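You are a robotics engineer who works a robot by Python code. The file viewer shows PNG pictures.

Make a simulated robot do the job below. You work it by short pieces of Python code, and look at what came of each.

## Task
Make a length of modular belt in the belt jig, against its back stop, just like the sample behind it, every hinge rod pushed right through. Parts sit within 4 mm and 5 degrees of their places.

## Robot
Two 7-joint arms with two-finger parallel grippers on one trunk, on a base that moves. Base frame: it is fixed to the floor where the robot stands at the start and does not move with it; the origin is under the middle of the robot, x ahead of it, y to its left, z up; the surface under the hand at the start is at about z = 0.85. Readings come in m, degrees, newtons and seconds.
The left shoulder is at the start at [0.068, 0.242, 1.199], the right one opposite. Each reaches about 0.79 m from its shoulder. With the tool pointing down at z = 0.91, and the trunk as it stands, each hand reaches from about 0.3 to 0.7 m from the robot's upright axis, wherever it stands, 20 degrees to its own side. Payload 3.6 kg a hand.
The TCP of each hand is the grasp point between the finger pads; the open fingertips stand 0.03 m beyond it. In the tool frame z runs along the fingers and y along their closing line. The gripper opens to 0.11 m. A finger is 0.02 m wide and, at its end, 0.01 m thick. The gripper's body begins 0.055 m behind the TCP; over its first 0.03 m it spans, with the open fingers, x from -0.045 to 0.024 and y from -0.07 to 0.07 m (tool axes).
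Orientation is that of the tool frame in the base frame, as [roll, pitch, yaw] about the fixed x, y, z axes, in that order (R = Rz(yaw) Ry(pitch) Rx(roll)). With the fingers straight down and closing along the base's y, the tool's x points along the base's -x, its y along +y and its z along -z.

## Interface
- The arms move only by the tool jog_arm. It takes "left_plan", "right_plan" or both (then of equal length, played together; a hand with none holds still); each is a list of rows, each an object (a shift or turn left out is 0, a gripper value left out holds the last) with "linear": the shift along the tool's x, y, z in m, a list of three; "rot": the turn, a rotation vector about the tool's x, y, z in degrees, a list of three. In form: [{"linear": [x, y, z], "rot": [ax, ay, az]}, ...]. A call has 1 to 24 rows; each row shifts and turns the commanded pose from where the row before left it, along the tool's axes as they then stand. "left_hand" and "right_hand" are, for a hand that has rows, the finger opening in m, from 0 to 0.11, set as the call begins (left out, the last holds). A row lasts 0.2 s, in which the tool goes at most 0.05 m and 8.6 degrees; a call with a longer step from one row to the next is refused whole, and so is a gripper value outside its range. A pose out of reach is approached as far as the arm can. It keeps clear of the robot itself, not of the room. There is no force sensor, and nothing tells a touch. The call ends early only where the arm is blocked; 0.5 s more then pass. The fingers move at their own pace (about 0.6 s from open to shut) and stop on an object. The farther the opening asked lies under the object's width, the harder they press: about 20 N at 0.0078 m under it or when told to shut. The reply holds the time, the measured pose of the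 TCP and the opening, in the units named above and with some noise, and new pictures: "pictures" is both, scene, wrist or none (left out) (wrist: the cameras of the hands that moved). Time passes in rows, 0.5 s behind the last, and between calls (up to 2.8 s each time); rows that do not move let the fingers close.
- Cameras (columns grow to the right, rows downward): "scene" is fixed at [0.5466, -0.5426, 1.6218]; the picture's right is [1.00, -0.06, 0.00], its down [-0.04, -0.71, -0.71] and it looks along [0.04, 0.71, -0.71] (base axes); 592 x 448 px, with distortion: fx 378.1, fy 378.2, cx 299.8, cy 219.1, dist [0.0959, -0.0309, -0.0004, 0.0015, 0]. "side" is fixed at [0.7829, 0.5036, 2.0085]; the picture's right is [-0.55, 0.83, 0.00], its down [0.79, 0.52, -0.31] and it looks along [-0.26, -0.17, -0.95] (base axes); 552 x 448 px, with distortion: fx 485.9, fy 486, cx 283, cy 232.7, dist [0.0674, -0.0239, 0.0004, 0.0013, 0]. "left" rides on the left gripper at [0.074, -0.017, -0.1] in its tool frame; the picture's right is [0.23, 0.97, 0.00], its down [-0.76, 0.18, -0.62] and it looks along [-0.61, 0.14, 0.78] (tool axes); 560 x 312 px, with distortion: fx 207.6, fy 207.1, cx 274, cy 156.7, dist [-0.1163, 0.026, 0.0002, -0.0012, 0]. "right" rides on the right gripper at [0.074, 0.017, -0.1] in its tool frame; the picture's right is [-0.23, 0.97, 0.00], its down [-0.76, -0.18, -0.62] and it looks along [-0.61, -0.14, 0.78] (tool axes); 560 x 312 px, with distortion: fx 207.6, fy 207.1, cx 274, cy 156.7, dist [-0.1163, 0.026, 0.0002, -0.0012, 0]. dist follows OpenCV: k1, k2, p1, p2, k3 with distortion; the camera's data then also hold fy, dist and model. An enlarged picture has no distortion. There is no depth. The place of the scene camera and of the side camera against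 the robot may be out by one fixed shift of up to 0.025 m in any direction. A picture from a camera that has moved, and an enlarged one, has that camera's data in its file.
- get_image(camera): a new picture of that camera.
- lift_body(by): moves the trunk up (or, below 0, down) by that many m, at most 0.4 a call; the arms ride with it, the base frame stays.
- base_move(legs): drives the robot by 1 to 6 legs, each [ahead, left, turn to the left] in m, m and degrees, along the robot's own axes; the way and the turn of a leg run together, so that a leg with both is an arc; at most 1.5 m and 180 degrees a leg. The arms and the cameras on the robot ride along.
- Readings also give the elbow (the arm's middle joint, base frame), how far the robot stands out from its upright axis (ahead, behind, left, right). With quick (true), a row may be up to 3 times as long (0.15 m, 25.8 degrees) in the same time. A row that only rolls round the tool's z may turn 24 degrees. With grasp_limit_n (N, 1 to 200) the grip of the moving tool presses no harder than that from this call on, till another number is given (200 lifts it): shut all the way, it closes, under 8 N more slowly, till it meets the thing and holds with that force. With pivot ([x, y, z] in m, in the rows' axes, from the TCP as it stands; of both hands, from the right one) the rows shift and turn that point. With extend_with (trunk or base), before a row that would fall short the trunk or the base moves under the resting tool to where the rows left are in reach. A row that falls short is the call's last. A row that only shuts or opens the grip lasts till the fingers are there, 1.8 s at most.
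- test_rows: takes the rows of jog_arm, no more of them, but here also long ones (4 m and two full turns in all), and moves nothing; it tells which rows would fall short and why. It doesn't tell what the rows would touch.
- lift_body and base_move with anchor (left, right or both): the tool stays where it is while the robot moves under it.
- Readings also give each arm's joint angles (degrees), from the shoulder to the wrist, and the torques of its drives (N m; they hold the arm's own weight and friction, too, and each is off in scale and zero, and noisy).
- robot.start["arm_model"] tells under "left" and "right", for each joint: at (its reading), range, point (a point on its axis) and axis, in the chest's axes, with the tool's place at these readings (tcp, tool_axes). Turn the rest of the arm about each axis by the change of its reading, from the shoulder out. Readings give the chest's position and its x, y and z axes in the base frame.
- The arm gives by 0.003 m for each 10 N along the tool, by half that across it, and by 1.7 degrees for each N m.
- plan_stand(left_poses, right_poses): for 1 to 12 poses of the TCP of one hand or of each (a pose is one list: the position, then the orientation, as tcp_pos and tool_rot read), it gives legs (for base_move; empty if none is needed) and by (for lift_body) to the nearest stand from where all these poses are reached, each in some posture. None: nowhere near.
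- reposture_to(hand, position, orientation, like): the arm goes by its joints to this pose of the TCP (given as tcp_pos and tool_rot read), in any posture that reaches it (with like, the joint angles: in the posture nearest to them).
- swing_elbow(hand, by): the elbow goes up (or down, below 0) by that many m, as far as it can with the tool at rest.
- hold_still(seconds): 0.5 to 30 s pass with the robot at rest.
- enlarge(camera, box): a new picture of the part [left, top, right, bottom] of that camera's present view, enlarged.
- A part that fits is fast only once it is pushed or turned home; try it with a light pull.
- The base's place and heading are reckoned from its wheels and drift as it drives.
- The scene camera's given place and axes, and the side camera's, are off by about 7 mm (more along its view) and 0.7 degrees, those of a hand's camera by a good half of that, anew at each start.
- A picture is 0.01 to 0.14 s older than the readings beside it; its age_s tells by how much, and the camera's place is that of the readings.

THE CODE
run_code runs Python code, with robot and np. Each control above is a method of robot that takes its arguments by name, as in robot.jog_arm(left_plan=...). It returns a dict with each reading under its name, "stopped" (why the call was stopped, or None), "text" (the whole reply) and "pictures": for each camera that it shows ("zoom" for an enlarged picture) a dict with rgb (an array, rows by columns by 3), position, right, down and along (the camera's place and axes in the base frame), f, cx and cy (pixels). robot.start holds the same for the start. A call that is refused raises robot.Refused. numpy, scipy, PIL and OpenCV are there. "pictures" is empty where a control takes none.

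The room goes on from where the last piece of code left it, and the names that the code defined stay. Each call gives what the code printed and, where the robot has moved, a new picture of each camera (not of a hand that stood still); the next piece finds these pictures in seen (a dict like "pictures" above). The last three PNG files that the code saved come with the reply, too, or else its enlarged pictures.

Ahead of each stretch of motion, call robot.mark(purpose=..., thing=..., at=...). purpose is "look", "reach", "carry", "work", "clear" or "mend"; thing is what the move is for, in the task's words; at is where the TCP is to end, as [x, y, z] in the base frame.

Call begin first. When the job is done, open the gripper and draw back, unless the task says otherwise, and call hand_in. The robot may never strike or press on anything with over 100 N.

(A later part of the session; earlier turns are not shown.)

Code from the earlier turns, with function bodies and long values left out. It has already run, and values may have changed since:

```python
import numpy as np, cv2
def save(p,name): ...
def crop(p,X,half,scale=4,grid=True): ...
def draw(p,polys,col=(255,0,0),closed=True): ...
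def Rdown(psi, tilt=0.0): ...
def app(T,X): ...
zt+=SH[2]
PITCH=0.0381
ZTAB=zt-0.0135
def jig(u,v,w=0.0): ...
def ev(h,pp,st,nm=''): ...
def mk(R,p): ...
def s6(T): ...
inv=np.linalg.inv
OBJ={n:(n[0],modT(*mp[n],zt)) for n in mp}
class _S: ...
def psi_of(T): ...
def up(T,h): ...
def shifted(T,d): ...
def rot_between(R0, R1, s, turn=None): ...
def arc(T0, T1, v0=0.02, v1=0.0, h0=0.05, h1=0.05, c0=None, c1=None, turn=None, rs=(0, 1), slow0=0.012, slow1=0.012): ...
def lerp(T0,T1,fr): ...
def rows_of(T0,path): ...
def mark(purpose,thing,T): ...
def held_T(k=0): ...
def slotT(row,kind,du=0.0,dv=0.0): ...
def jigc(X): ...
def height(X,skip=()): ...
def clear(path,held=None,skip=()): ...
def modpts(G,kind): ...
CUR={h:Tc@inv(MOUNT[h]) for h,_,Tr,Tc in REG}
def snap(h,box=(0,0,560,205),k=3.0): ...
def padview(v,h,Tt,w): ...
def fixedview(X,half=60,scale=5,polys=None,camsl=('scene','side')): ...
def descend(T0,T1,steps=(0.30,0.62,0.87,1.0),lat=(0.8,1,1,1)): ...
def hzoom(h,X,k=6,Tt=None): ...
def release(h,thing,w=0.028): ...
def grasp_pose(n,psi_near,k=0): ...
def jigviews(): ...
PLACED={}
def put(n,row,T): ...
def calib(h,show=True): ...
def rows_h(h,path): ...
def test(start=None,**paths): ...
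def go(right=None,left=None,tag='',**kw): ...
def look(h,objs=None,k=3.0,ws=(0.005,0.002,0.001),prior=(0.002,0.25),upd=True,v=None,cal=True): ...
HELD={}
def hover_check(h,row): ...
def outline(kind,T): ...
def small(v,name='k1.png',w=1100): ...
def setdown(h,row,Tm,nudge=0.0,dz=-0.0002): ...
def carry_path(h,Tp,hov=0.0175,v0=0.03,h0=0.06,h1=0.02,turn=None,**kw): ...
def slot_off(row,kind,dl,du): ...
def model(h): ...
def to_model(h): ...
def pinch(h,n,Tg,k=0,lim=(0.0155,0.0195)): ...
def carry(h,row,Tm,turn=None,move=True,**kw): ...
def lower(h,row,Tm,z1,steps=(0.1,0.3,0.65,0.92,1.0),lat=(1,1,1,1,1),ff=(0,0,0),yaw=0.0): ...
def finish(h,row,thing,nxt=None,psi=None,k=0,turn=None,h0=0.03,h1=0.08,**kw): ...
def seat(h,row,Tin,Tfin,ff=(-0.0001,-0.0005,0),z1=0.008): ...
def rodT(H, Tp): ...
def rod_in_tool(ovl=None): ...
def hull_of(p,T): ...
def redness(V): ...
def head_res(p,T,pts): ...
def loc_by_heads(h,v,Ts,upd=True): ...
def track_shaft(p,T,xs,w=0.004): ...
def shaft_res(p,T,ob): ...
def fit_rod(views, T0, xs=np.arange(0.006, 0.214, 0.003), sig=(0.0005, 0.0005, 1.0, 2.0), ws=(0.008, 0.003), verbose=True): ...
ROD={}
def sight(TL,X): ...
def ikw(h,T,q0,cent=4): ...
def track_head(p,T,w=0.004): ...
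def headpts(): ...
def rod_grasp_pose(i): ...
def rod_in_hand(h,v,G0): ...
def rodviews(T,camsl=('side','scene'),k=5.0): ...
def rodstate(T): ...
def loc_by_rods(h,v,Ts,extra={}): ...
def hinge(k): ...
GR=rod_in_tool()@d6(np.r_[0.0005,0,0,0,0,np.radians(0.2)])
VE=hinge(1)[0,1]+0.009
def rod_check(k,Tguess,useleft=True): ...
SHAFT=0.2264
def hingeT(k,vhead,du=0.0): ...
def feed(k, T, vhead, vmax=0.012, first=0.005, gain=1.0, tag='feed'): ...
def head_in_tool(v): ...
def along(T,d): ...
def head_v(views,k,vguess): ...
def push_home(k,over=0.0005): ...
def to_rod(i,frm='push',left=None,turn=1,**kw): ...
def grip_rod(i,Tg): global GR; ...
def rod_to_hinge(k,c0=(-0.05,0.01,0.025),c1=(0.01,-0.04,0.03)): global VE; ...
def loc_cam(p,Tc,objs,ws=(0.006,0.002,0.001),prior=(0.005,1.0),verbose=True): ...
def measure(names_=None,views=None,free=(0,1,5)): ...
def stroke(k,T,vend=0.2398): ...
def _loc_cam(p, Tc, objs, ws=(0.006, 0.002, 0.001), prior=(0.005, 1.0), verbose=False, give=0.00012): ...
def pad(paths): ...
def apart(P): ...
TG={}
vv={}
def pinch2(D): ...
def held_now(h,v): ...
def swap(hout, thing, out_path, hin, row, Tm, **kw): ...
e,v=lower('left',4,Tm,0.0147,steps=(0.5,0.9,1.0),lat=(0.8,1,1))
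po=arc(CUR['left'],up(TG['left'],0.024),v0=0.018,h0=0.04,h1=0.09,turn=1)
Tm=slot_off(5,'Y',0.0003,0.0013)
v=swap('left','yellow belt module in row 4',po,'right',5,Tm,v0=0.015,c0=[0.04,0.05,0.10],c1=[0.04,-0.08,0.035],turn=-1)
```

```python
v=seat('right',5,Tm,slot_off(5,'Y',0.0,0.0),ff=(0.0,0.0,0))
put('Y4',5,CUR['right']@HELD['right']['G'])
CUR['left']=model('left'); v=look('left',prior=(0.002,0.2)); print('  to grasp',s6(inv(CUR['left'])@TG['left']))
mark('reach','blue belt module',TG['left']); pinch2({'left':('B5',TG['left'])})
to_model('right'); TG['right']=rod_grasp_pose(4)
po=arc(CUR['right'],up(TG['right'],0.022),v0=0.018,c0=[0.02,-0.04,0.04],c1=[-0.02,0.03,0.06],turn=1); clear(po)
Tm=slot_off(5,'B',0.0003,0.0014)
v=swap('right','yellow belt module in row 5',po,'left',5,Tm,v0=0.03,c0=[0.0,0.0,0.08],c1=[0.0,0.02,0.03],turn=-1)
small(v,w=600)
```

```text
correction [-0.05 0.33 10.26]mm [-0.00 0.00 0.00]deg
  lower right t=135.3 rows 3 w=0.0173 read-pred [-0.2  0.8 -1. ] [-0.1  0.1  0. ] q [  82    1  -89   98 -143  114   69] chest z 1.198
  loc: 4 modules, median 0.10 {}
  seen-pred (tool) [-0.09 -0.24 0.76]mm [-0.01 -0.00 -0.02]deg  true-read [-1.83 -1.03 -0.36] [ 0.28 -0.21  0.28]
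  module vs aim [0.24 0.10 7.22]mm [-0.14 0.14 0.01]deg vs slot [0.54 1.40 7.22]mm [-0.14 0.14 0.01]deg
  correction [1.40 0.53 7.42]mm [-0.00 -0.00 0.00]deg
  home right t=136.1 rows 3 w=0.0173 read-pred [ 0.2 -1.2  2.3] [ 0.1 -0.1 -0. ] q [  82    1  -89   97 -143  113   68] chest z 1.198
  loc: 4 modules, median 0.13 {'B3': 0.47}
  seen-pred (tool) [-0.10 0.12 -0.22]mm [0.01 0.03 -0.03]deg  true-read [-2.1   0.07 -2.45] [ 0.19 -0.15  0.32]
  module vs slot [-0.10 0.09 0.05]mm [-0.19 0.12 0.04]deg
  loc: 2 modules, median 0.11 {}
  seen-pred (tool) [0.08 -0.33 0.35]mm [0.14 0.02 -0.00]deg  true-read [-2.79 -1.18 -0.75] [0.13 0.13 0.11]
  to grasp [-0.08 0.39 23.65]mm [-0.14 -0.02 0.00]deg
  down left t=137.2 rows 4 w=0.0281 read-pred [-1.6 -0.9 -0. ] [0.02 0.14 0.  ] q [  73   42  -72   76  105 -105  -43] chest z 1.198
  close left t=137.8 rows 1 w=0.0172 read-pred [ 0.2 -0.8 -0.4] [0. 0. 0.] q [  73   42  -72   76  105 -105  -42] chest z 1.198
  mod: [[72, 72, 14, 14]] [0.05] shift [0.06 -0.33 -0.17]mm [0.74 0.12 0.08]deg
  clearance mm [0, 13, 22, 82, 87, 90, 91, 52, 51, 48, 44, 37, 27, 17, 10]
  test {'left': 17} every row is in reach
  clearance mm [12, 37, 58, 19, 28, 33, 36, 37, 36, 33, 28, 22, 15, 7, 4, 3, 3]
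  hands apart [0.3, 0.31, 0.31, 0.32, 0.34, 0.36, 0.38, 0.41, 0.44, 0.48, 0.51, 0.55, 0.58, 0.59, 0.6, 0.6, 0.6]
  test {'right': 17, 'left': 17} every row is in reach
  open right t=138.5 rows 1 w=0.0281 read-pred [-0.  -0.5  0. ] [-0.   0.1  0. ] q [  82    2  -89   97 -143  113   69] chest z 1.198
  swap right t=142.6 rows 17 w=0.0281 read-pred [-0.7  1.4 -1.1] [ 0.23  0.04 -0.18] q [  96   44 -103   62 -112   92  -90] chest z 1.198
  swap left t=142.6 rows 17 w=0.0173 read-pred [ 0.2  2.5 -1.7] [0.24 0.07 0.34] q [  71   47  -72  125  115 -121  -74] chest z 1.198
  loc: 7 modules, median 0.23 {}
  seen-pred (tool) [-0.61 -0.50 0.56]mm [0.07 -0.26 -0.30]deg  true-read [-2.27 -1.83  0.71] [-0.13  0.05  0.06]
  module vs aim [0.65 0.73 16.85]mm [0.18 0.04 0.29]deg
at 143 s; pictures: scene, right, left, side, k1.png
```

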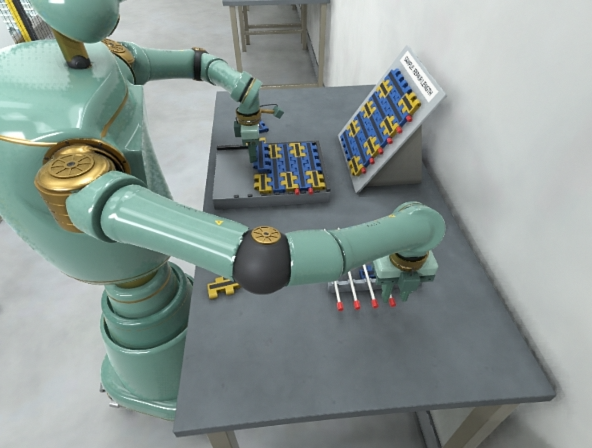

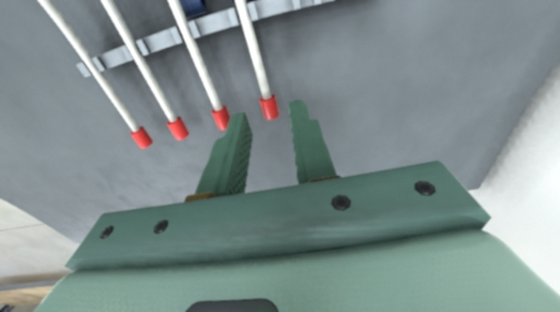

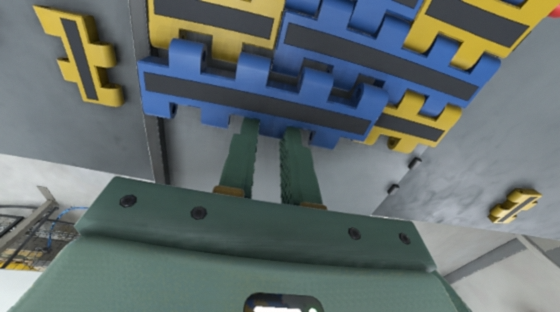

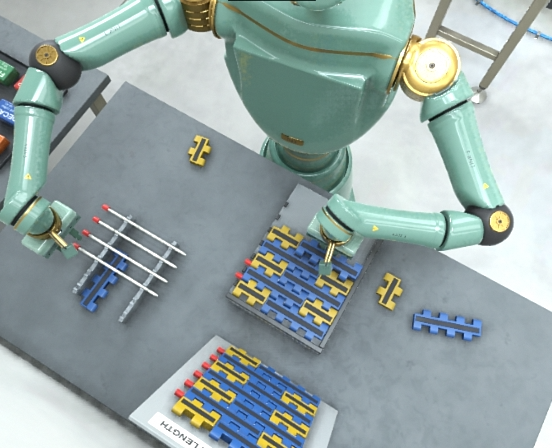

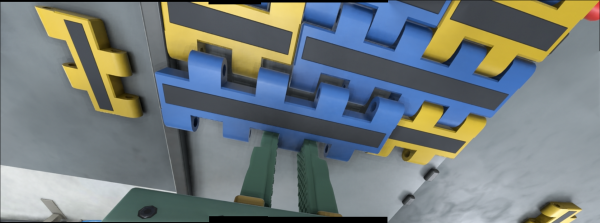

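```python
v=seat('left',5,Tm,slot_off(5,'B',0.0002,0.0),ff=(0.0001,0.0001,0))
put('B5',5,CUR['left']@HELD['left']['G']); small(v,w=600)
CUR['right']=model('right'); v=loc_by_rods('right',snap('right'),list(ROD.values()),extra={'B7':OBJ['B7']}); print('  to grasp',s6(inv(CUR['right'])@TG['right']))
mark('reach','hinge rod',TG['right']); v=grip_rod(4,TG['right'])
```

```text
correction [0.67 0.57 8.84]mm [-0.00 0.00 -0.00]deg
  lower left t=143.5 rows 3 w=0.0173 read-pred [-0.1 -0.9  2. ] [ 0.   0.  -0.1] q [  68   46  -71  124  114 -122  -74] chest z 1.1985
  loc: 7 modules, median 0.24 {'Y7': 0.48}
  seen-pred (tool) [0.48 0.12 0.43]mm [0.01 -0.05 0.03]deg  true-read [-1.72 -1.06 -1.77] [-0.12  0.1   0.14]
  module vs aim [-0.04 -0.37 7.55]mm [0.23 0.01 0.26]deg vs slot [0.26 1.03 7.55]mm [0.23 0.01 0.26]deg
  correction [1.07 0.07 7.75]mm [-0.00 0.00 0.00]deg
  home left t=144.4 rows 3 w=0.0173 read-pred [ 0.2 -0.  -1.5] [ 0.  -0.1  0.1] q [  67   46  -71  124  112 -122  -75] chest z 1.1985
  loc: 7 modules, median 0.35 {'B3': 0.49}
  seen-pred (tool) [-0.79 -0.06 -0.10]mm [0.08 0.11 -0.06]deg  true-read [-2.68 -1.05 -0.21] [-0.04  0.09  0.1 ]
  module vs slot [0.32 0.76 0.00]mm [0.06 -0.11 0.33]deg
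  heads [51, 51, 48, 50] [] rms 0.08 shift (tool) [1.58 0.24 -0.95]mm [0.01 0.00 0.00]deg
  to grasp [-1.58 -0.23 22.95]mm [-0.01 -0.00 -0.00]deg
  down right t=145.6 rows 4 w=0.0281 read-pred [ 1.   0.5 -0.4] [ 0.   0.  -0.1] q [  93   43 -102   60 -111   89  -90] chest z 1.1985
  close right t=146.1 rows 1 w=0.0108 read-pred [-0.6 -0.6  1. ] [-0.19 -0.21  0.3 ] q [  93   44 -102   60 -111   89  -90] chest z 1.1985
  in hand: n 29 d 6.09 side/yaw [-0.00 0.10 0.00]mm [0.00 0.00 0.42]deg
  head out 0.00020000000000001614
at 146 s; pictures: scene, right, left, side, k1.png
```

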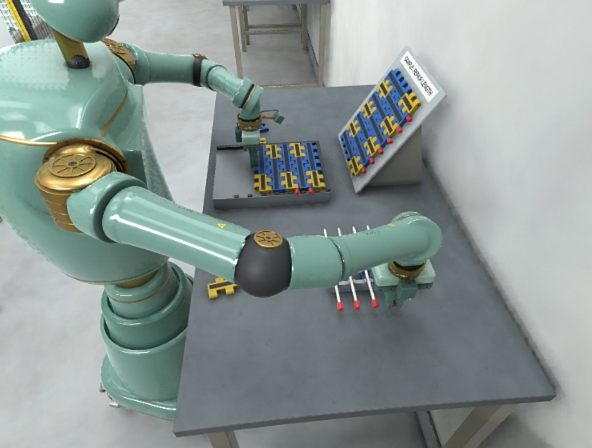

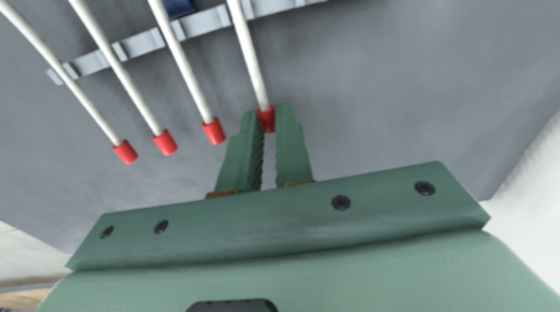

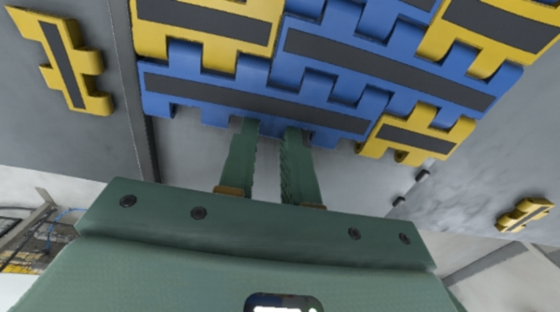

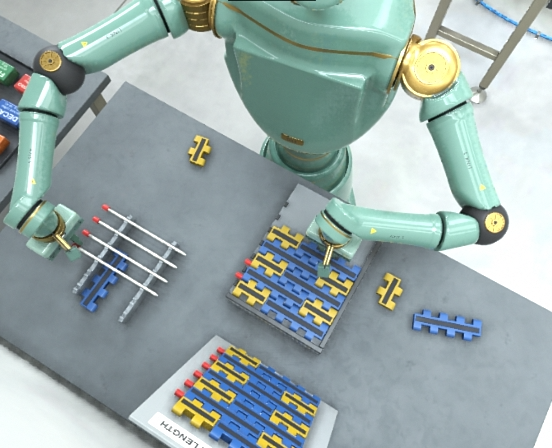

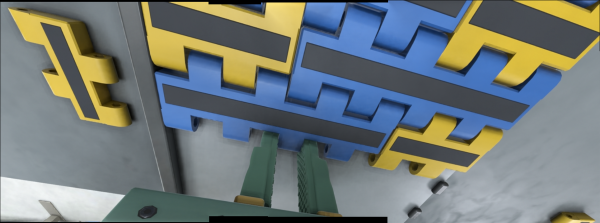

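```python
mark('carry','blue belt module to row 5 of the jig',CUR['left'])
go(left=[along(CUR['left'],0.0009)],tag='nudge'); put('B5',5,CUR['left']@HELD['left']['G'])
release('left','blue belt module in row 5')
to_model('left'); TL=mk(Rdown(-120),[0.41,0.54,1.10])
pl_=arc(CUR['left'],TL,v0=0.018,c0=[0,0,0.06],c1=[0.01,-0.04,-0.04],turn=1)
def rod_to_hinge(k,c0=(-0.05,0.01,0.025),c1=(0.01,-0.04,0.03),left=None,short=0.012):
    global VE
    to_model('right'); VE=hinge(k)[0,1]+0.009
    Tpre=hingeT(k,VE+short+SHAFT)@inv(GR); Tpre=mk(Rdown(psi_of(Tpre)),Tpre[:3,3])
    path=arc(CUR['right'],Tpre,v0=0.014,c0=c0,c1=c1,slow1=0.006)+[Tpre]
    P=pad({'right':path,**({'left':left} if left else {})})
    ok=test(**P); clear(path,app(GR,[[x,0,-0.003] for x in np.linspace(0,SHAFT-0.008,12)])); assert ok
    mark('carry',f'hinge rod to hinge {k}',Tpre); go(**P,tag='rod pre')
    T,vs=rod_check(k,CUR['right']@GR); measure(views=jigviews()+vs[1:]); print('  holes',np.round((hinge(k)[:,0]-0.0065-PITCH*k)*1000,2)); print('  aim',rodstate(hingeT(k,VE+short+SHAFT)))
    save(np.hstack([draw(crop(p,app(T,[SHAFT,0,0])[0],50,3),[app(T,[[0,0,0],[SHAFT,0,0]])])['rgb'] for p in vs]),'k1.png'); return T
def rod_check(k,Tguess):
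    vs=rodviews(Tguess,camsl=('side',))
    vL=look('left',ws=(0.004,0.002,0.001),objs=OBJ,v=snap('left',box=(0,0,560,200),k=4.0),cal=False); vs.append(vL)
    T=fit_rod(vs,Tguess); print('  ',rodstate(T)); return T,vs
T=rod_to_hinge(3,left=pl_)
```

```text
nudge left t=146.8 rows 1 w=0.0173 read-pred [-1.3  0.8  1.7] [-0.   0.1 -0. ] q [  67   46  -71  123  112 -122  -75] chest z 1.1985
  open left t=147.3 rows 1 w=0.0284 read-pred [ 1.4  0.  -0.2] [-0.  0. -0.] q [  67   46  -71  123  112 -122  -75] chest z 1.1985
  test {'right': 10, 'left': 10} every row is in reach
  clearance mm [0, 9, 16, 21, 22, 59, 53, 46, 41, 41]
  rod pre right t=149.8 rows 10 w=0.0108 read-pred [-1.7  0.4  1.1] [ 0.   -0.1   0.12] q [  94   52 -102  122 -128   94  -38] chest z 1.1985
  rod pre left t=149.8 rows 10 w=0.0284 read-pred [-1.  -1.3 -0.1] [-0.36 -0.26 -0.36] q [ 104   72  -76  128  151 -130  -26] chest z 1.1985
  loc: 12 modules, median 0.14 {}
  seen-pred (tool) [-1.93 -0.66 0.04]mm [-0.24 -0.17 0.09]deg  true-read [-1.74 -0.74 -1.44] [-0.08 -0.    0.11]
  rod: [(63, np.float64(0.006), np.float64(0.213), 'res 0.01', 'd 6.0'), (30, np.float64(0.126), np.float64(0.213), 'res 0.01', 'd 5.9')] shift mm [0.06 0.71] pitch,yaw [-0.25  0.01]
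   head [121.1  466.81   7.31] tip [121.16 240.41   8.3 ] pitch(down) -0.25 yaw 0.01
   B4 r1 (0.40 0.10 0.06deg); Y2 r1 (1.40 0.01 0.01deg); Y1 r2 (1.15 0.43 -0.30deg); B2 r2 (1.40 0.52 -0.11deg); B3 r3 (1.10 0.31 0.11deg); Y5 r3 (1.97 0.33 0.26deg); B1 r4 (0.51 -0.06 0.18deg); Y7 r4 (0.42 0.10 -0.10deg); Y4 r5 (-0.17 0.04 0.01deg); B5 r5 (0.50 -0.04 0.33deg)
  holes [-0.28  0.28 -0.15  0.46 -0.03  0.22  0.09  0.29  0.15  0.37  0.09  0.44]
  aim head [120.99 466.81   6.6 ] tip [120.99 240.41   6.6 ] pitch(down) -0.00 yaw 0.00
at 150 s; pictures: scene, right, left, side, k1.png
```

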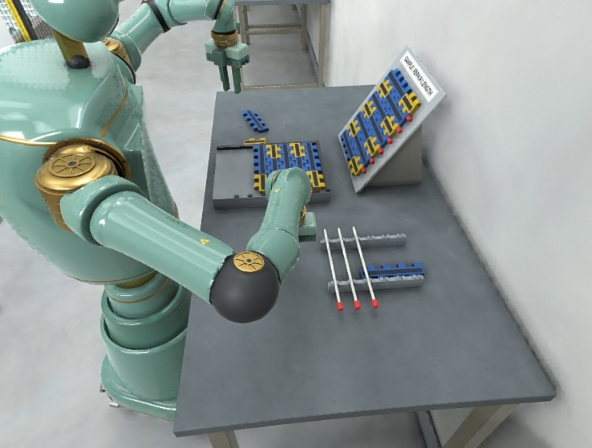

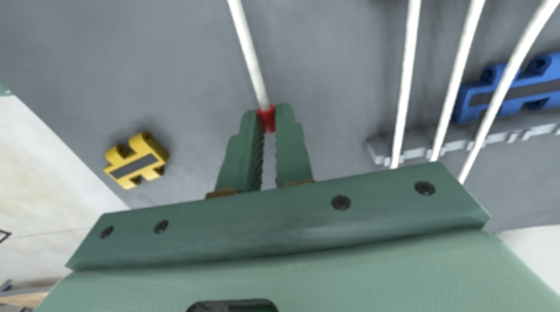

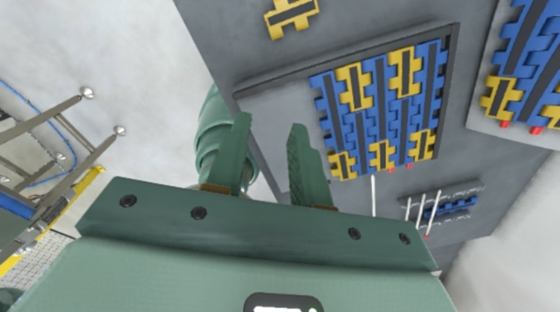

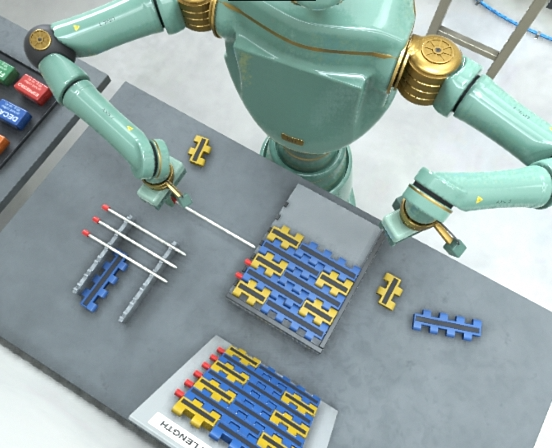

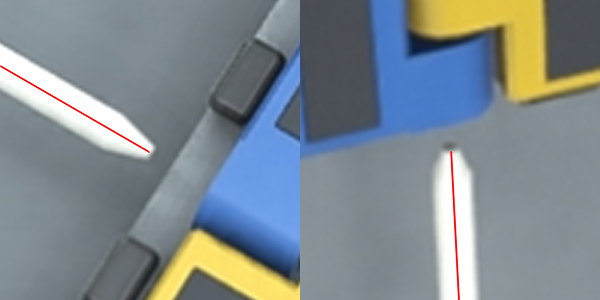

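```python
def stroke(k,T,vend=0.2398):
    v0=jigc(T[:3,3])[0,1]; L=v0-vend; Hh=hingeT(k,v0); ax=Hh[:3,0]
    et=app(Hh,[SHAFT,0,0])[0]-app(T,[SHAFT,0,0])[0]; eh=Hh[:3,3]-T[:3,3]; et-=ax*(et@ax); eh-=ax*(eh@ax)
    assert np.linalg.norm(et)<0.0022 and np.linalg.norm(eh-et)<0.0018,(et,eh)
    w=np.array([0.003,0.005,0.007,0.012]+[0.02]*8+[0.016,0.010,0.004]); ss=np.cumsum(w); ss[3:]=ss[2]+(ss[3:]-ss[2])*(L-ss[2])/(ss[-1]-ss[2])
    path=[shifted(CUR['right'],ax*s_+et+(eh-et)*s_/L) for s_ in ss]
    assert test(right=path); mark('work',f'hinge rod into hinge {k}',path[-1]); go(right=path,tag='stroke')
    v=look('right',cal=False,ws=(0.003,0.001),prior=(0.002,0.1)); x=head_in_tool(v); print('  head out',x,'finger front',np.round(jigc(app(CUR['right'],[0.01,0,0.025]))[0]*1000,2))
    assert abs(x-(GR[0,3]-rod_in_tool()[0,3]))<0.002, 'rod slipped'
    return v
v=stroke(3,T)
v=push_home(3,over=0.0009)
z=hzoom('right',jig(0.1208,0.232,0.0065),k=4); small(z,w=500)
```

```text
test {'right': 15} every row is in reach
  stroke right t=153.3 rows 15 w=0.0108 read-pred [ 1.1 -0.4 -1.9] [-0.   0.1 -0. ] q [  91   11  -98   93 -127   98  -26] chest z 1.1985
  loc: 5 modules, median 0.36 {'Y5': 0.59, 'B1': 1.65}
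  seen-pred (tool) [0.80 -0.60 0.11]mm [0.02 0.04 -0.14]deg  true-read [-0.81 -1.2  -0.62] [0.04 0.02 0.25]
  head out 1.5612511283791264e-17 finger front [121.55 239.68   5.79]
  behind right t=154.6 rows 4 w=0.0198 read-pred [0.9 0.4 1. ] [-0.  0. -0.] q [  92   14  -98   96 -127   97  -26] chest z 1.1985
  loc: 5 modules, median 0.31 {'Y2': 0.46, 'B1': 1.76}
  seen-pred (tool) [1.17 0.15 0.08]mm [0.04 0.03 -0.13]deg  true-read [-1.01 -1.18 -1.59] [0.03 0.04 0.24]
  head front at [121.07 238.11   5.69] belt edge 228.41 [50] res 0.26
  gap to head 3.21 mm [120.9 257.3   5.8]
  push right t=156.3 rows 5 w=0.0002 read-pred [ 0.7  0.  -0.4] [-0.1 -0.   0. ] q [  92   11  -98   94 -126   98  -26] chest z 1.1985
  loc: 5 modules, median 0.39 {'Y5': 0.59, 'B1': 0.94}
  seen-pred (tool) [-0.24 -0.31 0.09]mm [0.04 -0.03 -0.08]deg  true-read [-1.96 -1.44 -1.27] [0.09 0.09 0.32]
  head front at [120.61 227.04   6.26] belt edge 228.41 [44] res 0.24
  finger front [121.2  243.76   5.73]
at 156 s; pictures: scene, right, side, k1.png
```

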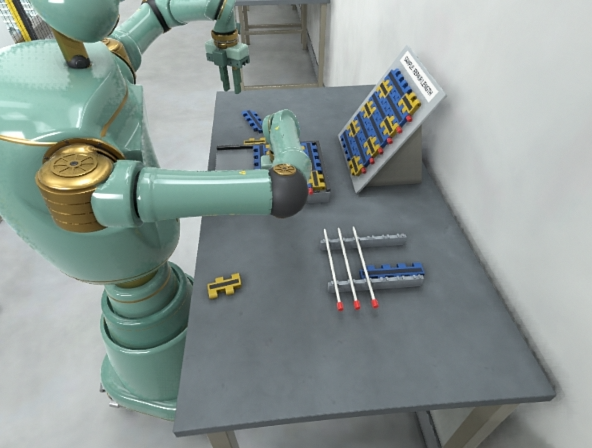

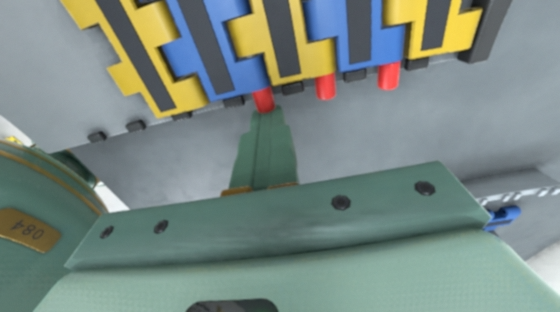

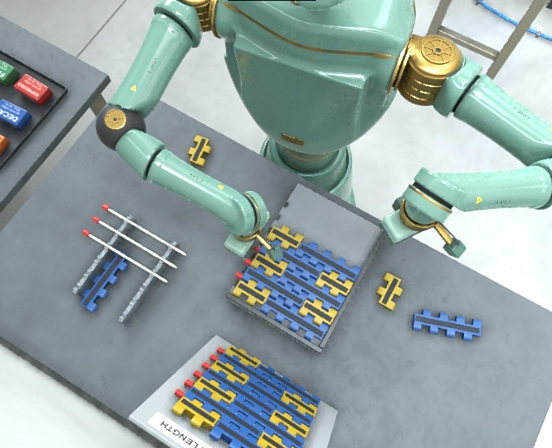

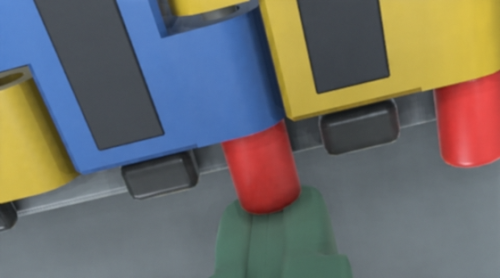

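```python
Tg,v=to_rod(3); vs=measure(); head_v(vs,3,0.227)
v=grip_rod(3,Tg)
T=rod_to_hinge(4)
```

```text
test {'right': 12} every row is in reach
  clearance mm [47, 57, 67, 76, 42, 46, 47, 46, 41, 32, 20, 10]
  to rod3 right t=159.2 rows 12 w=0.0281 read-pred [-2.  -0.2 -1.2] [ 0.1   0.1  -0.21] q [  96   52 -102   77 -115   92  -82] chest z 1.1981
  heads [51, 48, 49] [] rms 0.07 shift (tool) [1.11 0.26 0.06]mm [0.00 0.00 -0.00]deg
  to grasp [-1.11 -0.26 21.94]mm [-0.00 -0.00 0.00]deg
   B4 r1 (0.39 0.10 0.04deg); Y2 r1 (1.43 0.01 0.01deg); Y1 r2 (1.13 0.38 -0.33deg); B2 r2 (1.42 0.53 -0.12deg); B3 r3 (1.17 0.09 0.06deg); Y5 r3 (2.04 0.11 -0.09deg); B1 r4 (1.38 0.10 0.21deg); Y7 r4 (0.94 -0.16 0.30deg); Y4 r5 (-0.05 0.05 0.13deg); B5 r5 (0.47 -0.02 0.33deg)
  head front at [120.68 227.29   6.18] belt edge 227.52 [46, 51] res 0.08
  down right t=160.4 rows 4 w=0.0281 read-pred [ 1.2 -0.9 -0.7] [-0.  0. -0.] q [  94   51 -102   76 -115   89  -82] chest z 1.1981
  close right t=161.0 rows 1 w=0.0108 read-pred [ 0.1 -0.   0.4] [-0.1 -0.   0. ] q [  94   51 -102   75 -115   89  -82] chest z 1.1981
  in hand: n 29 d 6.04 side/yaw [-0.00 -0.02 0.00]mm [0.00 0.00 0.61]deg
  head out 0.00010000000000001587
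  test {'right': 10} every row is in reach
  clearance mm [1, 10, 17, 21, 62, 59, 53, 46, 41, 41]
  rod pre right t=163.2 rows 10 w=0.0108 read-pred [-0.8 -0.3  1.7] [0.   0.   0.21] q [  92   54 -101  129 -132   96  -32] chest z 1.1981
  loc: 12 modules, median 0.08 {}
  seen-pred (tool) [0.35 0.20 0.33]mm [0.08 0.05 0.13]deg  true-read [-1.69 -0.74 -1.47] [-0.13  0.    0.08]
  rod: [(69, np.float64(0.006), np.float64(0.213), 'res 0.02', 'd 6.0'), (25, np.float64(0.141), np.float64(0.213), 'res 0.03', 'd 5.9')] shift mm [-0.24  0.07] pitch,yaw [-0.11 -0.  ]
   head [158.67 467.38   6.67] tip [158.67 240.98   7.11] pitch(down) -0.11 yaw -0.00
   B4 r1 (0.39 0.09 0.05deg); Y2 r1 (1.39 0.00 0.01deg); Y1 r2 (1.14 0.42 -0.30deg); B2 r2 (1.41 0.52 -0.12deg); B3 r3 (1.16 0.09 0.07deg); Y5 r3 (2.02 0.13 -0.09deg); B1 r4 (1.36 0.08 0.21deg); Y7 r4 (0.94 -0.17 0.30deg); Y4 r5 (-0.12 0.04 0.13deg); B5 r5 (0.49 -0.04 0.33deg)
  holes [-0.03 -0.1   0.06  0.04 -0.43  0.18 -0.21  0.32  0.01 -0.22  0.23 -0.02]
  aim head [158.9  467.38   6.6 ] tip [158.9  240.98   6.6 ] pitch(down) -0.00 yaw 0.00
at 163 s; pictures: scene, right, side, k1.png
```

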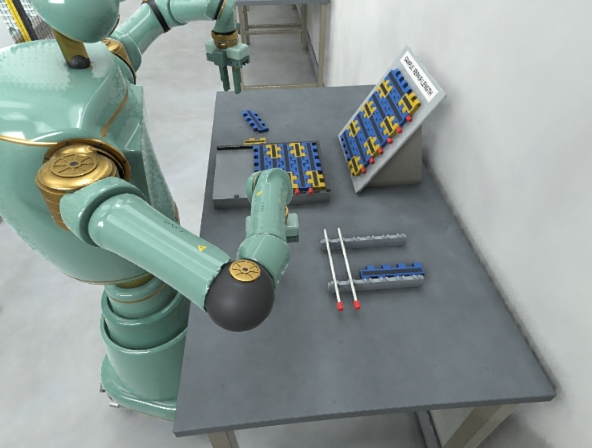

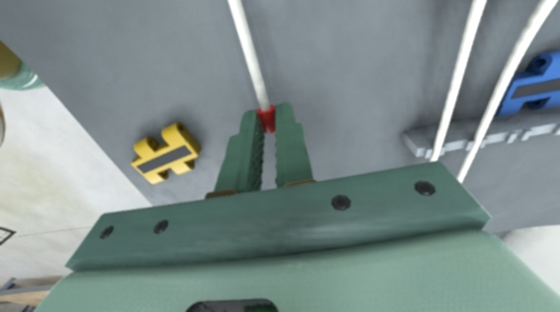

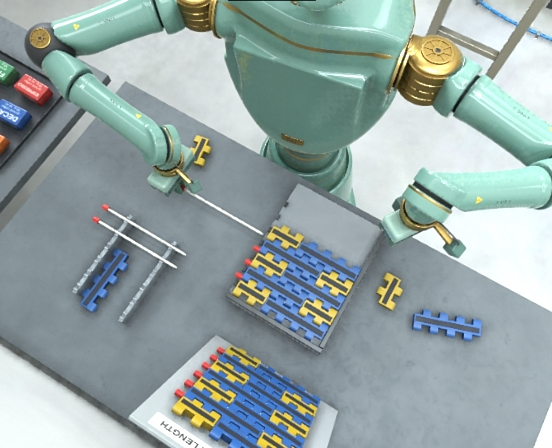

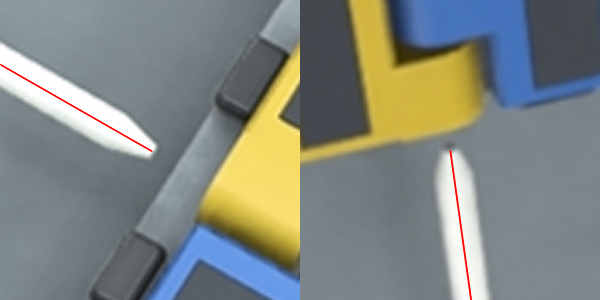

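```python
v=stroke(4,T)
v=push_home(4,over=0.0004)
z=hzoom('right',jig(0.1589,0.232,0.0065),k=4); small(z,w=500)
to_model('right'); TG['right']=grasp_pose('B7',92); print(TG['right'][:3,3],psi_of(TG['right']))
po=arc(CUR['right'],up(TG['right'],0.042),v0=0,c0=[0.01,-0.06,0.07],c1=[-0.02,0.02,0.04],turn=-1); print(len(po)); clear(po)
```

```text
test {'right': 15} every row is in reach
  stroke right t=166.5 rows 15 w=0.0109 read-pred [ 0.3 -1.1 -1.3] [-0.  0.  0.] q [  90   11  -97  100 -130  101  -20] chest z 1.2005
  loc: 5 modules, median 0.32 {}
  seen-pred (tool) [0.04 0.04 0.10]mm [0.10 0.01 -0.14]deg  true-read [-1.03 -0.54 -0.57] [0.11 0.   0.25]
  head out 1.5612511283791264e-17 finger front [159.16 240.36   6.44]
  behind right t=168.0 rows 4 w=0.0197 read-pred [0.4 0.2 1.2] [-0.  0. -0.] q [  90   14  -97  104 -130  100  -20] chest z 1.2005
  loc: 4 modules, median 0.23 {'B2': 0.49}
  seen-pred (tool) [-0.37 0.22 -0.48]mm [0.03 0.01 -0.11]deg  true-read [-1.27 -1.13 -1.29] [ 0.11 -0.07  0.22]
  head front at [159.06 239.86   5.88] belt edge 229.05 [50] res 0.28
  gap to head 2.91 mm [159.  258.8   7. ]
  push right t=169.6 rows 5 w=0.0 read-pred [ 0.8 -0.6 -2.1] [ 0.1 -0.1 -0.1] q [  90   12  -97  101 -130  100  -20] chest z 1.2005
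  loc: 5 modules, median 0.44 {'B1': 0.67, 'Y4': 0.87}
  seen-pred (tool) [0.30 0.27 0.85]mm [0.13 -0.02 -0.13]deg  true-read [-1.76 -0.21 -0.04] [-0.02  0.15  0.45]
  head front at [158.65 227.7    6.03] belt edge 229.05 [45] res 0.29
  finger front [158.8  244.36   6.16]
[0.78802466 0.03354108 0.88099982] -268.4673992328718
25
  clearance mm [46, 53, 61, 68, 73, 77, 80, 82, 83, 84, 44, 44, 43, 42, 41, 39, 36, 34, 30, 27, 22, 17, 11, 6, 3]
at 170 s; pictures: scene, right, side, k1.png
```

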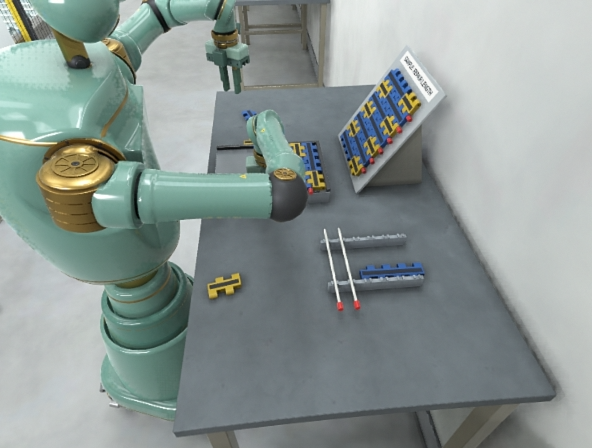

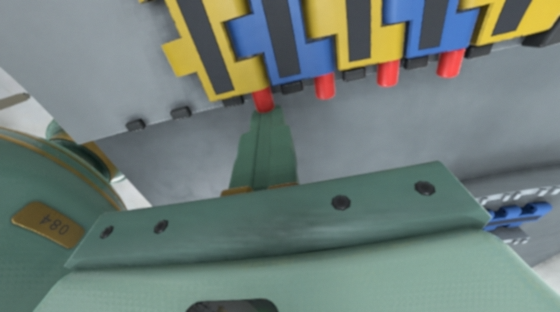

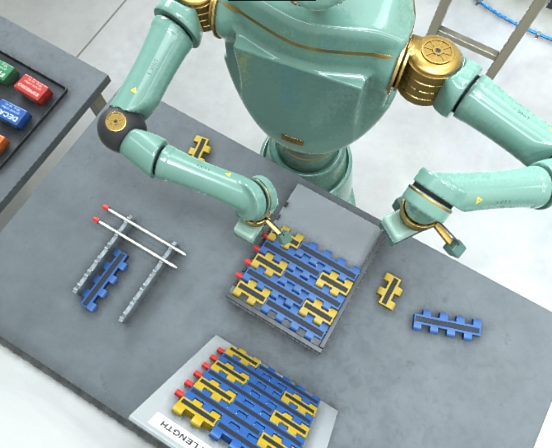

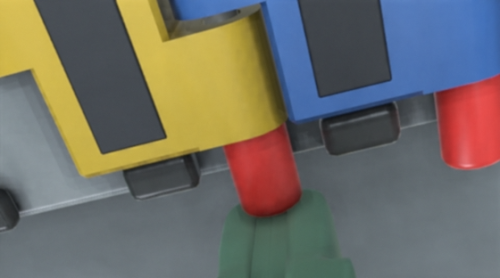

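```python
_height=height
def height(X,skip=()):
    X=np.atleast_2d(X); H=_height(X,skip); inr=(X[:,0]>0.63)&(X[:,0]<0.865)&(X[:,1]>-0.105)&(X[:,1]<0.155)
    yy=X[:,1]-(X[:,0]-0.75)*0.0394; rail=(abs(yy+0.0275)<0.009)|(abs(yy-0.1025)<0.009); rod=np.zeros(len(X),bool)
    for T in ROD.values(): rod|=abs(app(inv(T),X)[:,1])<0.01
    i=inr&~rail&~rod; H[i]=ZTAB
    if 'B7' in OBJ and 'B7' not in PLACED:
        L=app(inv(OBJ['B7'][1]),X); H[i&(abs(L[:,0])<0.08)&(abs(L[:,1])<0.03)]=zt
    return H
def turning_path(T0,T1,c0,c1,turn,n=23):
    w=np.r_[0.35,0.8,np.ones(n-4),0.7,0.25]; s=np.cumsum(w)/w.sum(); Rs=rot_between(T0[:3,:3],T1[:3,:3],s,turn)
    x=np.arange(1,n+1)/n; t=(0.55*x+0.45*(3*x*x-2*x**3))[:,None]; a,b=T0[:3,3],T1[:3,3]; ca,cb=a+c0,b+c1
    B=(1-t)**3*a+3*t*(1-t)**2*ca+3*t*t*(1-t)*cb+t**3*b
    return [mk(R,p) for R,p in zip(Rs,B)]
po=turning_path(CUR['right'],up(TG['right'],0.026),np.array([0.0,-0.09,0.07]),np.array([-0.02,0.0,0.07]),-1,n=24)
print(max(np.linalg.norm(r['rot']) for r in rows_h('right',po)),np.round(rows_h('right',po)[0]['linear'],4)); clear(po)
to_model('left'); TG['left']=grasp_pose('Y6',-87)
pl_=arc(CUR['left'],up(TG['left'],0.024),v0=0,c0=[0.03,0.02,-0.03],c1=[0,0,0.08],turn=1); clear(pl_)
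P=pad({'right':po,'left':pl_}); assert test(**P)
mark('reach','blue and yellow belt modules for row 6',TG['right']); go(**P,right_hand=0.028,tag='reach')
for h in P: vv[h]=look(h,prior=(0.002,0.2)); print('  to grasp',s6(inv(CUR[h])@TG[h]))
vs=measure(); head_v(vs,4,0.2277); small(padview(vv['right'],'right',CUR['right'],0.028),w=700)
```

```text
8.170918446539531 [-0.0069  0.0003 -0.0051]
  clearance mm [46, 52, 57, 63, 69, 74, 78, 82, 85, 86, 47, 47, 45, 43, 39, 35, 55, 50, 43, 37, 31, 24, 19, 14]
  clearance mm [159, 194, 154, 119, 79, 46, 23, 12]
  test {'right': 24, 'left': 24} every row is in reach
  reach right t=175.2 rows 24 w=0.0282 read-pred [-2.  -0.1  1.2] [ 0.14 -0.3  -0.22] q [  80   25  -70   50 -144  107   89] chest z 1.1995
  reach left t=175.2 rows 24 w=0.0284 read-pred [-1.   0.9 -0.7] [ 0.15 -0.18  0.24] q [ 74  66 -81 114 106 -99 -21] chest z 1.1995
  loc: 1 modules, median 0.13 {}
  seen-pred (tool) [0.62 0.04 -0.09]mm [-0.02 0.05 0.17]deg  true-read [-0.5  -0.48 -0.61] [-0.05  0.11  0.26]
  to grasp [-0.65 -0.05 26.09]mm [0.02 -0.05 -0.17]deg
  loc: 1 modules, median 0.05 {}
  seen-pred (tool) [-0.50 -1.09 0.78]mm [0.02 -0.00 -0.04]deg  true-read [-0.87 -0.45 -0.98] [-0.02  0.22  0.1 ]
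  to grasp [0.50 1.10 23.22]mm [-0.02 0.00 0.04]deg
   B4 r1 (0.39 0.09 0.04deg); Y2 r1 (1.43 0.01 0.01deg); Y1 r2 (1.13 0.39 -0.32deg); B2 r2 (1.42 0.53 -0.12deg); B3 r3 (1.16 0.09 0.06deg); Y5 r3 (2.04 0.11 -0.11deg); B1 r4 (1.39 0.09 0.09deg); Y7 r4 (0.93 -0.17 0.32deg); Y4 r5 (0.90 0.09 0.55deg); B5 r5 (0.54 -0.07 0.13deg)
  head front at [158.84 227.79   6.18] belt edge 227.89 [46, 51] res 0.1
at 175 s; pictures: scene, right, left, side, k1.png
```

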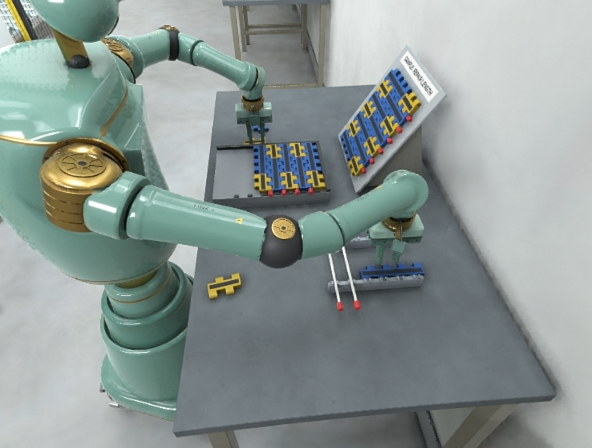

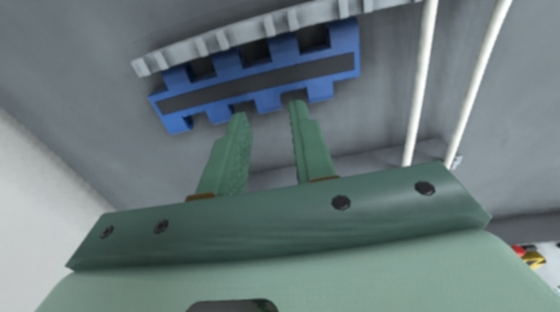

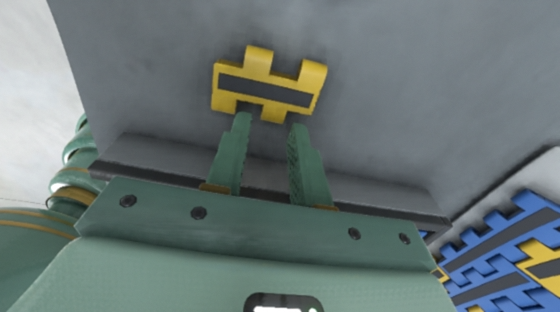

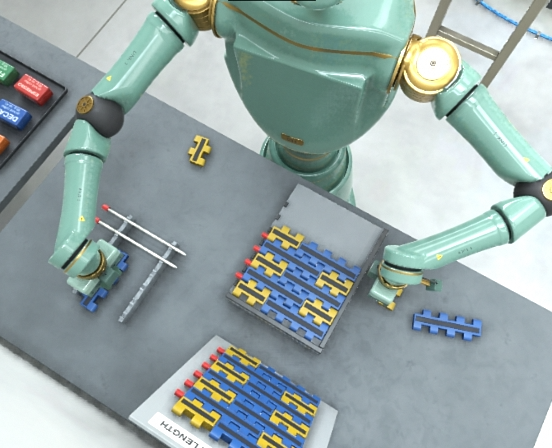

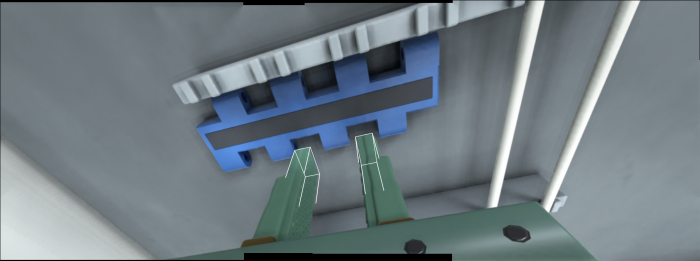

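```python
pinch2({'right':('B7',TG['right']),'left':('Y6',TG['left'])})
Tm=slot_off(6,'B',0.0005,0.0014)
kwB7=dict(v0=0.004,c0=[0.0,0.03,0.19],c1=[0.04,-0.08,0.035],turn=1,rs=(0.14,1))
path=carry('right',6,Tm,move=False,**kwB7); print(np.round([T[:3,3]-CUR['right'][:3,3] for T in path[:5]],4).tolist(),[round(psi_of(T)) for T in path[:5]])
small(seen['right'] if False else vv['left'],w=200)
```

```text
down right t=176.2 rows 4 w=0.0282 read-pred [ 1.6  0.2 -0.9] [-0.01  0.1  -0.02] q [  78   24  -70   46 -144  103   89] chest z 1.1995
  down left t=176.2 rows 4 w=0.0284 read-pred [ 0.2  0.1 -0.5] [0.09 0.01 0.01] q [ 72  65 -82 112 102 -95 -22] chest z 1.1995
  close right t=177.0 rows 1 w=0.0175 read-pred [-1.  -0.3  2. ] [-0. -0.  0.] q [  78   24  -70   47 -144  104   89] chest z 1.1995
  close left t=177.0 rows 1 w=0.0173 read-pred [0.1 0.4 0.1] [-0.1  -0.01  0.  ] q [ 72  65 -82 112 103 -95 -23] chest z 1.1995
  mod: [[72, 72, 14, 14]] [0.04] shift [0.11 -0.11 0.02]mm [0.64 0.15 0.12]deg
  mod: [[33, 33, 14, 14]] [0.05] shift [0.09 0.13 -0.19]mm [0.21 -0.13 0.06]deg
  test {'right': 19} every row is in reach
  clearance mm [12, 38, 70, 57, 71, 78, 80, 79, 115, 57, 50, 42, 32, 23, 15, 7, 4, 3, 3]
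[[-0.0003, 0.0016, 0.0133], [-0.0041, 0.0082, 0.0383], [-0.0192, 0.0235, 0.0707], [-0.0479, 0.0476, 0.097], [-0.0811, 0.0732, 0.1114]] [-268, -268, -268, -261, -253]
at 177 s; pictures: scene, right, left, side, k1.png
```

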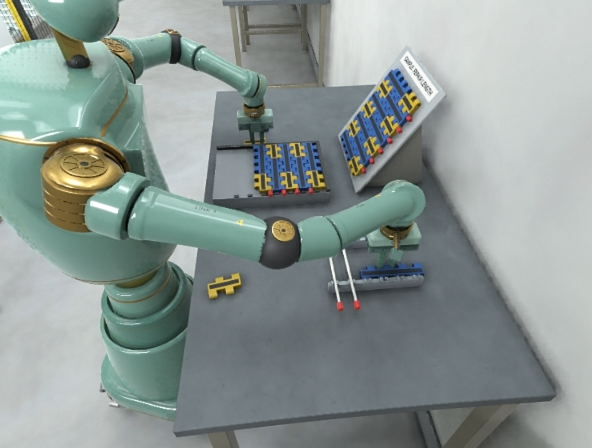

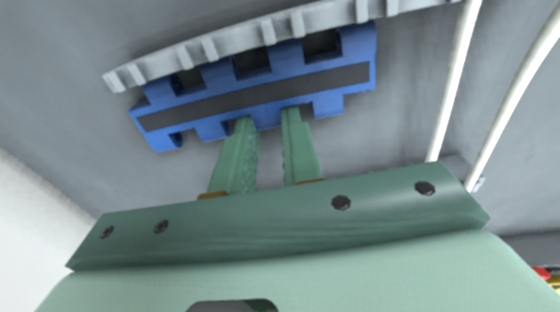

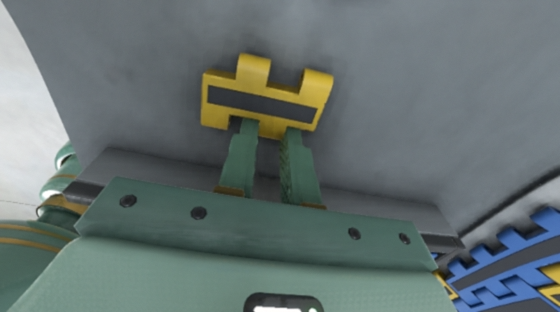

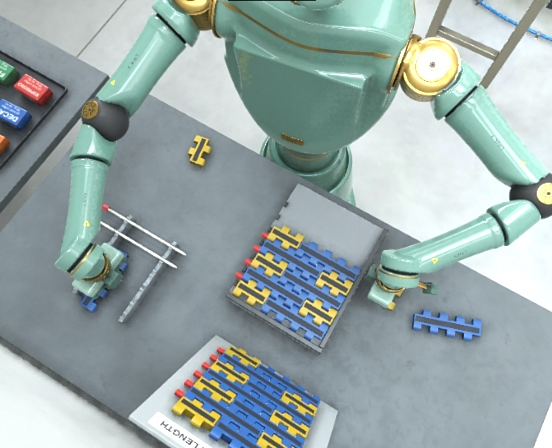

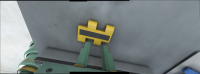

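```python
kwB7['c0']=[0.0,0.03,0.165]
v=carry('right',6,Tm,**kwB7)
v=seat('right',6,Tm,slot_off(6,'B',0.0001,0.0),ff=(0.0,0.0,0))
put('B7',6,CUR['right']@HELD['right']['G']); small(v,w=500)
to_model('right')
Tg=grasp_pose('Y3',-77); print(Tg[:3,3]); 
for T_ in (Tg,grasp_pose('Y3',-257)):
    for lf,bx in ((0,0.12),(0.08,0.12),(0,0.06),(0,0.04)): ev('right',(T_[:3,3],psi_of(T_)),(bx,0.166,12,lf),'Y3 %s %s'%(lf,bx))
```

```text
test {'right': 19} every row is in reach
  clearance mm [12, 36, 27, 49, 61, 68, 70, 70, 108, 51, 45, 39, 30, 22, 15, 7, 4, 3, 3]
  carry right t=180.8 rows 19 w=0.0175 read-pred [ 0.2 -0.1 -1. ] [-0.07  0.17 -0.12] q [  84   -7  -90   94 -141  114   74] chest z 1.1994
  loc: 3 modules, median 0.13 {}
  seen-pred (tool) [-0.22 0.12 0.58]mm [-0.05 0.03 0.26]deg  true-read [-2.5  -0.69 -1.1 ] [ 0.05 -0.03  0.29]
  module vs aim [-0.22 0.20 16.98]mm [0.03 0.24 -0.25]deg
  correction [0.19 -0.22 8.98]mm [0.00 -0.00 -0.00]deg
  lower right t=181.7 rows 3 w=0.0175 read-pred [-0.6  1.2  0.5] [-0.1 -0.  -0. ] q [  83   -7  -91   94 -142  113   74] chest z 1.1994
  loc: 3 modules, median 0.12 {}
  seen-pred (tool) [0.04 -0.30 -0.19]mm [-0.02 0.05 0.02]deg  true-read [-1.88 -1.56 -1.38] [ 0.13 -0.07  0.27]
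  module vs aim [0.28 -0.06 8.21]mm [-0.05 0.26 -0.26]deg vs slot [0.78 1.34 8.21]mm [-0.05 0.26 -0.26]deg
  correction [1.33 0.67 8.41]mm [0.00 0.00 0.00]deg
  home right t=182.8 rows 3 w=0.0175 read-pred [-0.1 -0.3  0.5] [0.2  0.01 0.  ] q [  82   -7  -91   94 -142  112   74] chest z 1.1994
  loc: 3 modules, median 0.28 {'Y7': 0.5}
  seen-pred (tool) [0.23 0.27 -0.04]mm [0.10 0.11 -0.02]deg  true-read [-1.48 -1.55 -1.84] [ 0.04 -0.18  0.29]
  module vs slot [-0.13 -0.27 -0.07]mm [-0.17 0.12 -0.25]deg
[ 0.41440001 -0.02418849  0.88099982]
r Y3 0 0.12 psi    -77 d 0.242 e 15.2 m   0 [  58   68  -83  144 -153  102  -46] [ 0.4  -0.31  1.11] r 0.35
r Y3 0.08 0.12 psi    -77 d 0.278 e 0.0 m   4 [  66   63 -109  136 -160   84  -31] [ 0.42 -0.29  1.18] r 0.35
r Y3 0 0.06 psi    -77 d 0.275 e 0.0 m   7 [  73   67  -93  137 -145   95  -47] [ 0.36 -0.3   1.14] r 0.4
r Y3 0 0.04 psi    -77 d 0.293 e 0.0 m  11 [  74   67  -93  133 -142   95  -50] [ 0.35 -0.3   1.14] r 0.42
r Y3 0 0.12 psi   -257 d 0.242 e 25.3 m   0 [  57   55  -85  144 -161  113  140] [ 0.43 -0.26  1.07] r 0.3
r Y3 0.08 0.12 psi   -257 d 0.268 e 0.0 m   0 [  96   35 -147  139 -159   67 -169] [ 0.53 -0.17  1.25] r 0.3
r Y3 0 0.06 psi   -257 d 0.259 e 0.0 m   3 [  65   59  -87  141 -153  105  138] [ 0.38 -0.27  1.1 ] r 0.36
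r Y3 0 0.04 psi   -257 d 0.275 e 0.0 m   7 [  67   59  -87  137 -150  104  135] [ 0.36 -0.27  1.1 ] r 0.38
at 183 s; pictures: scene, right, side, k1.png
```

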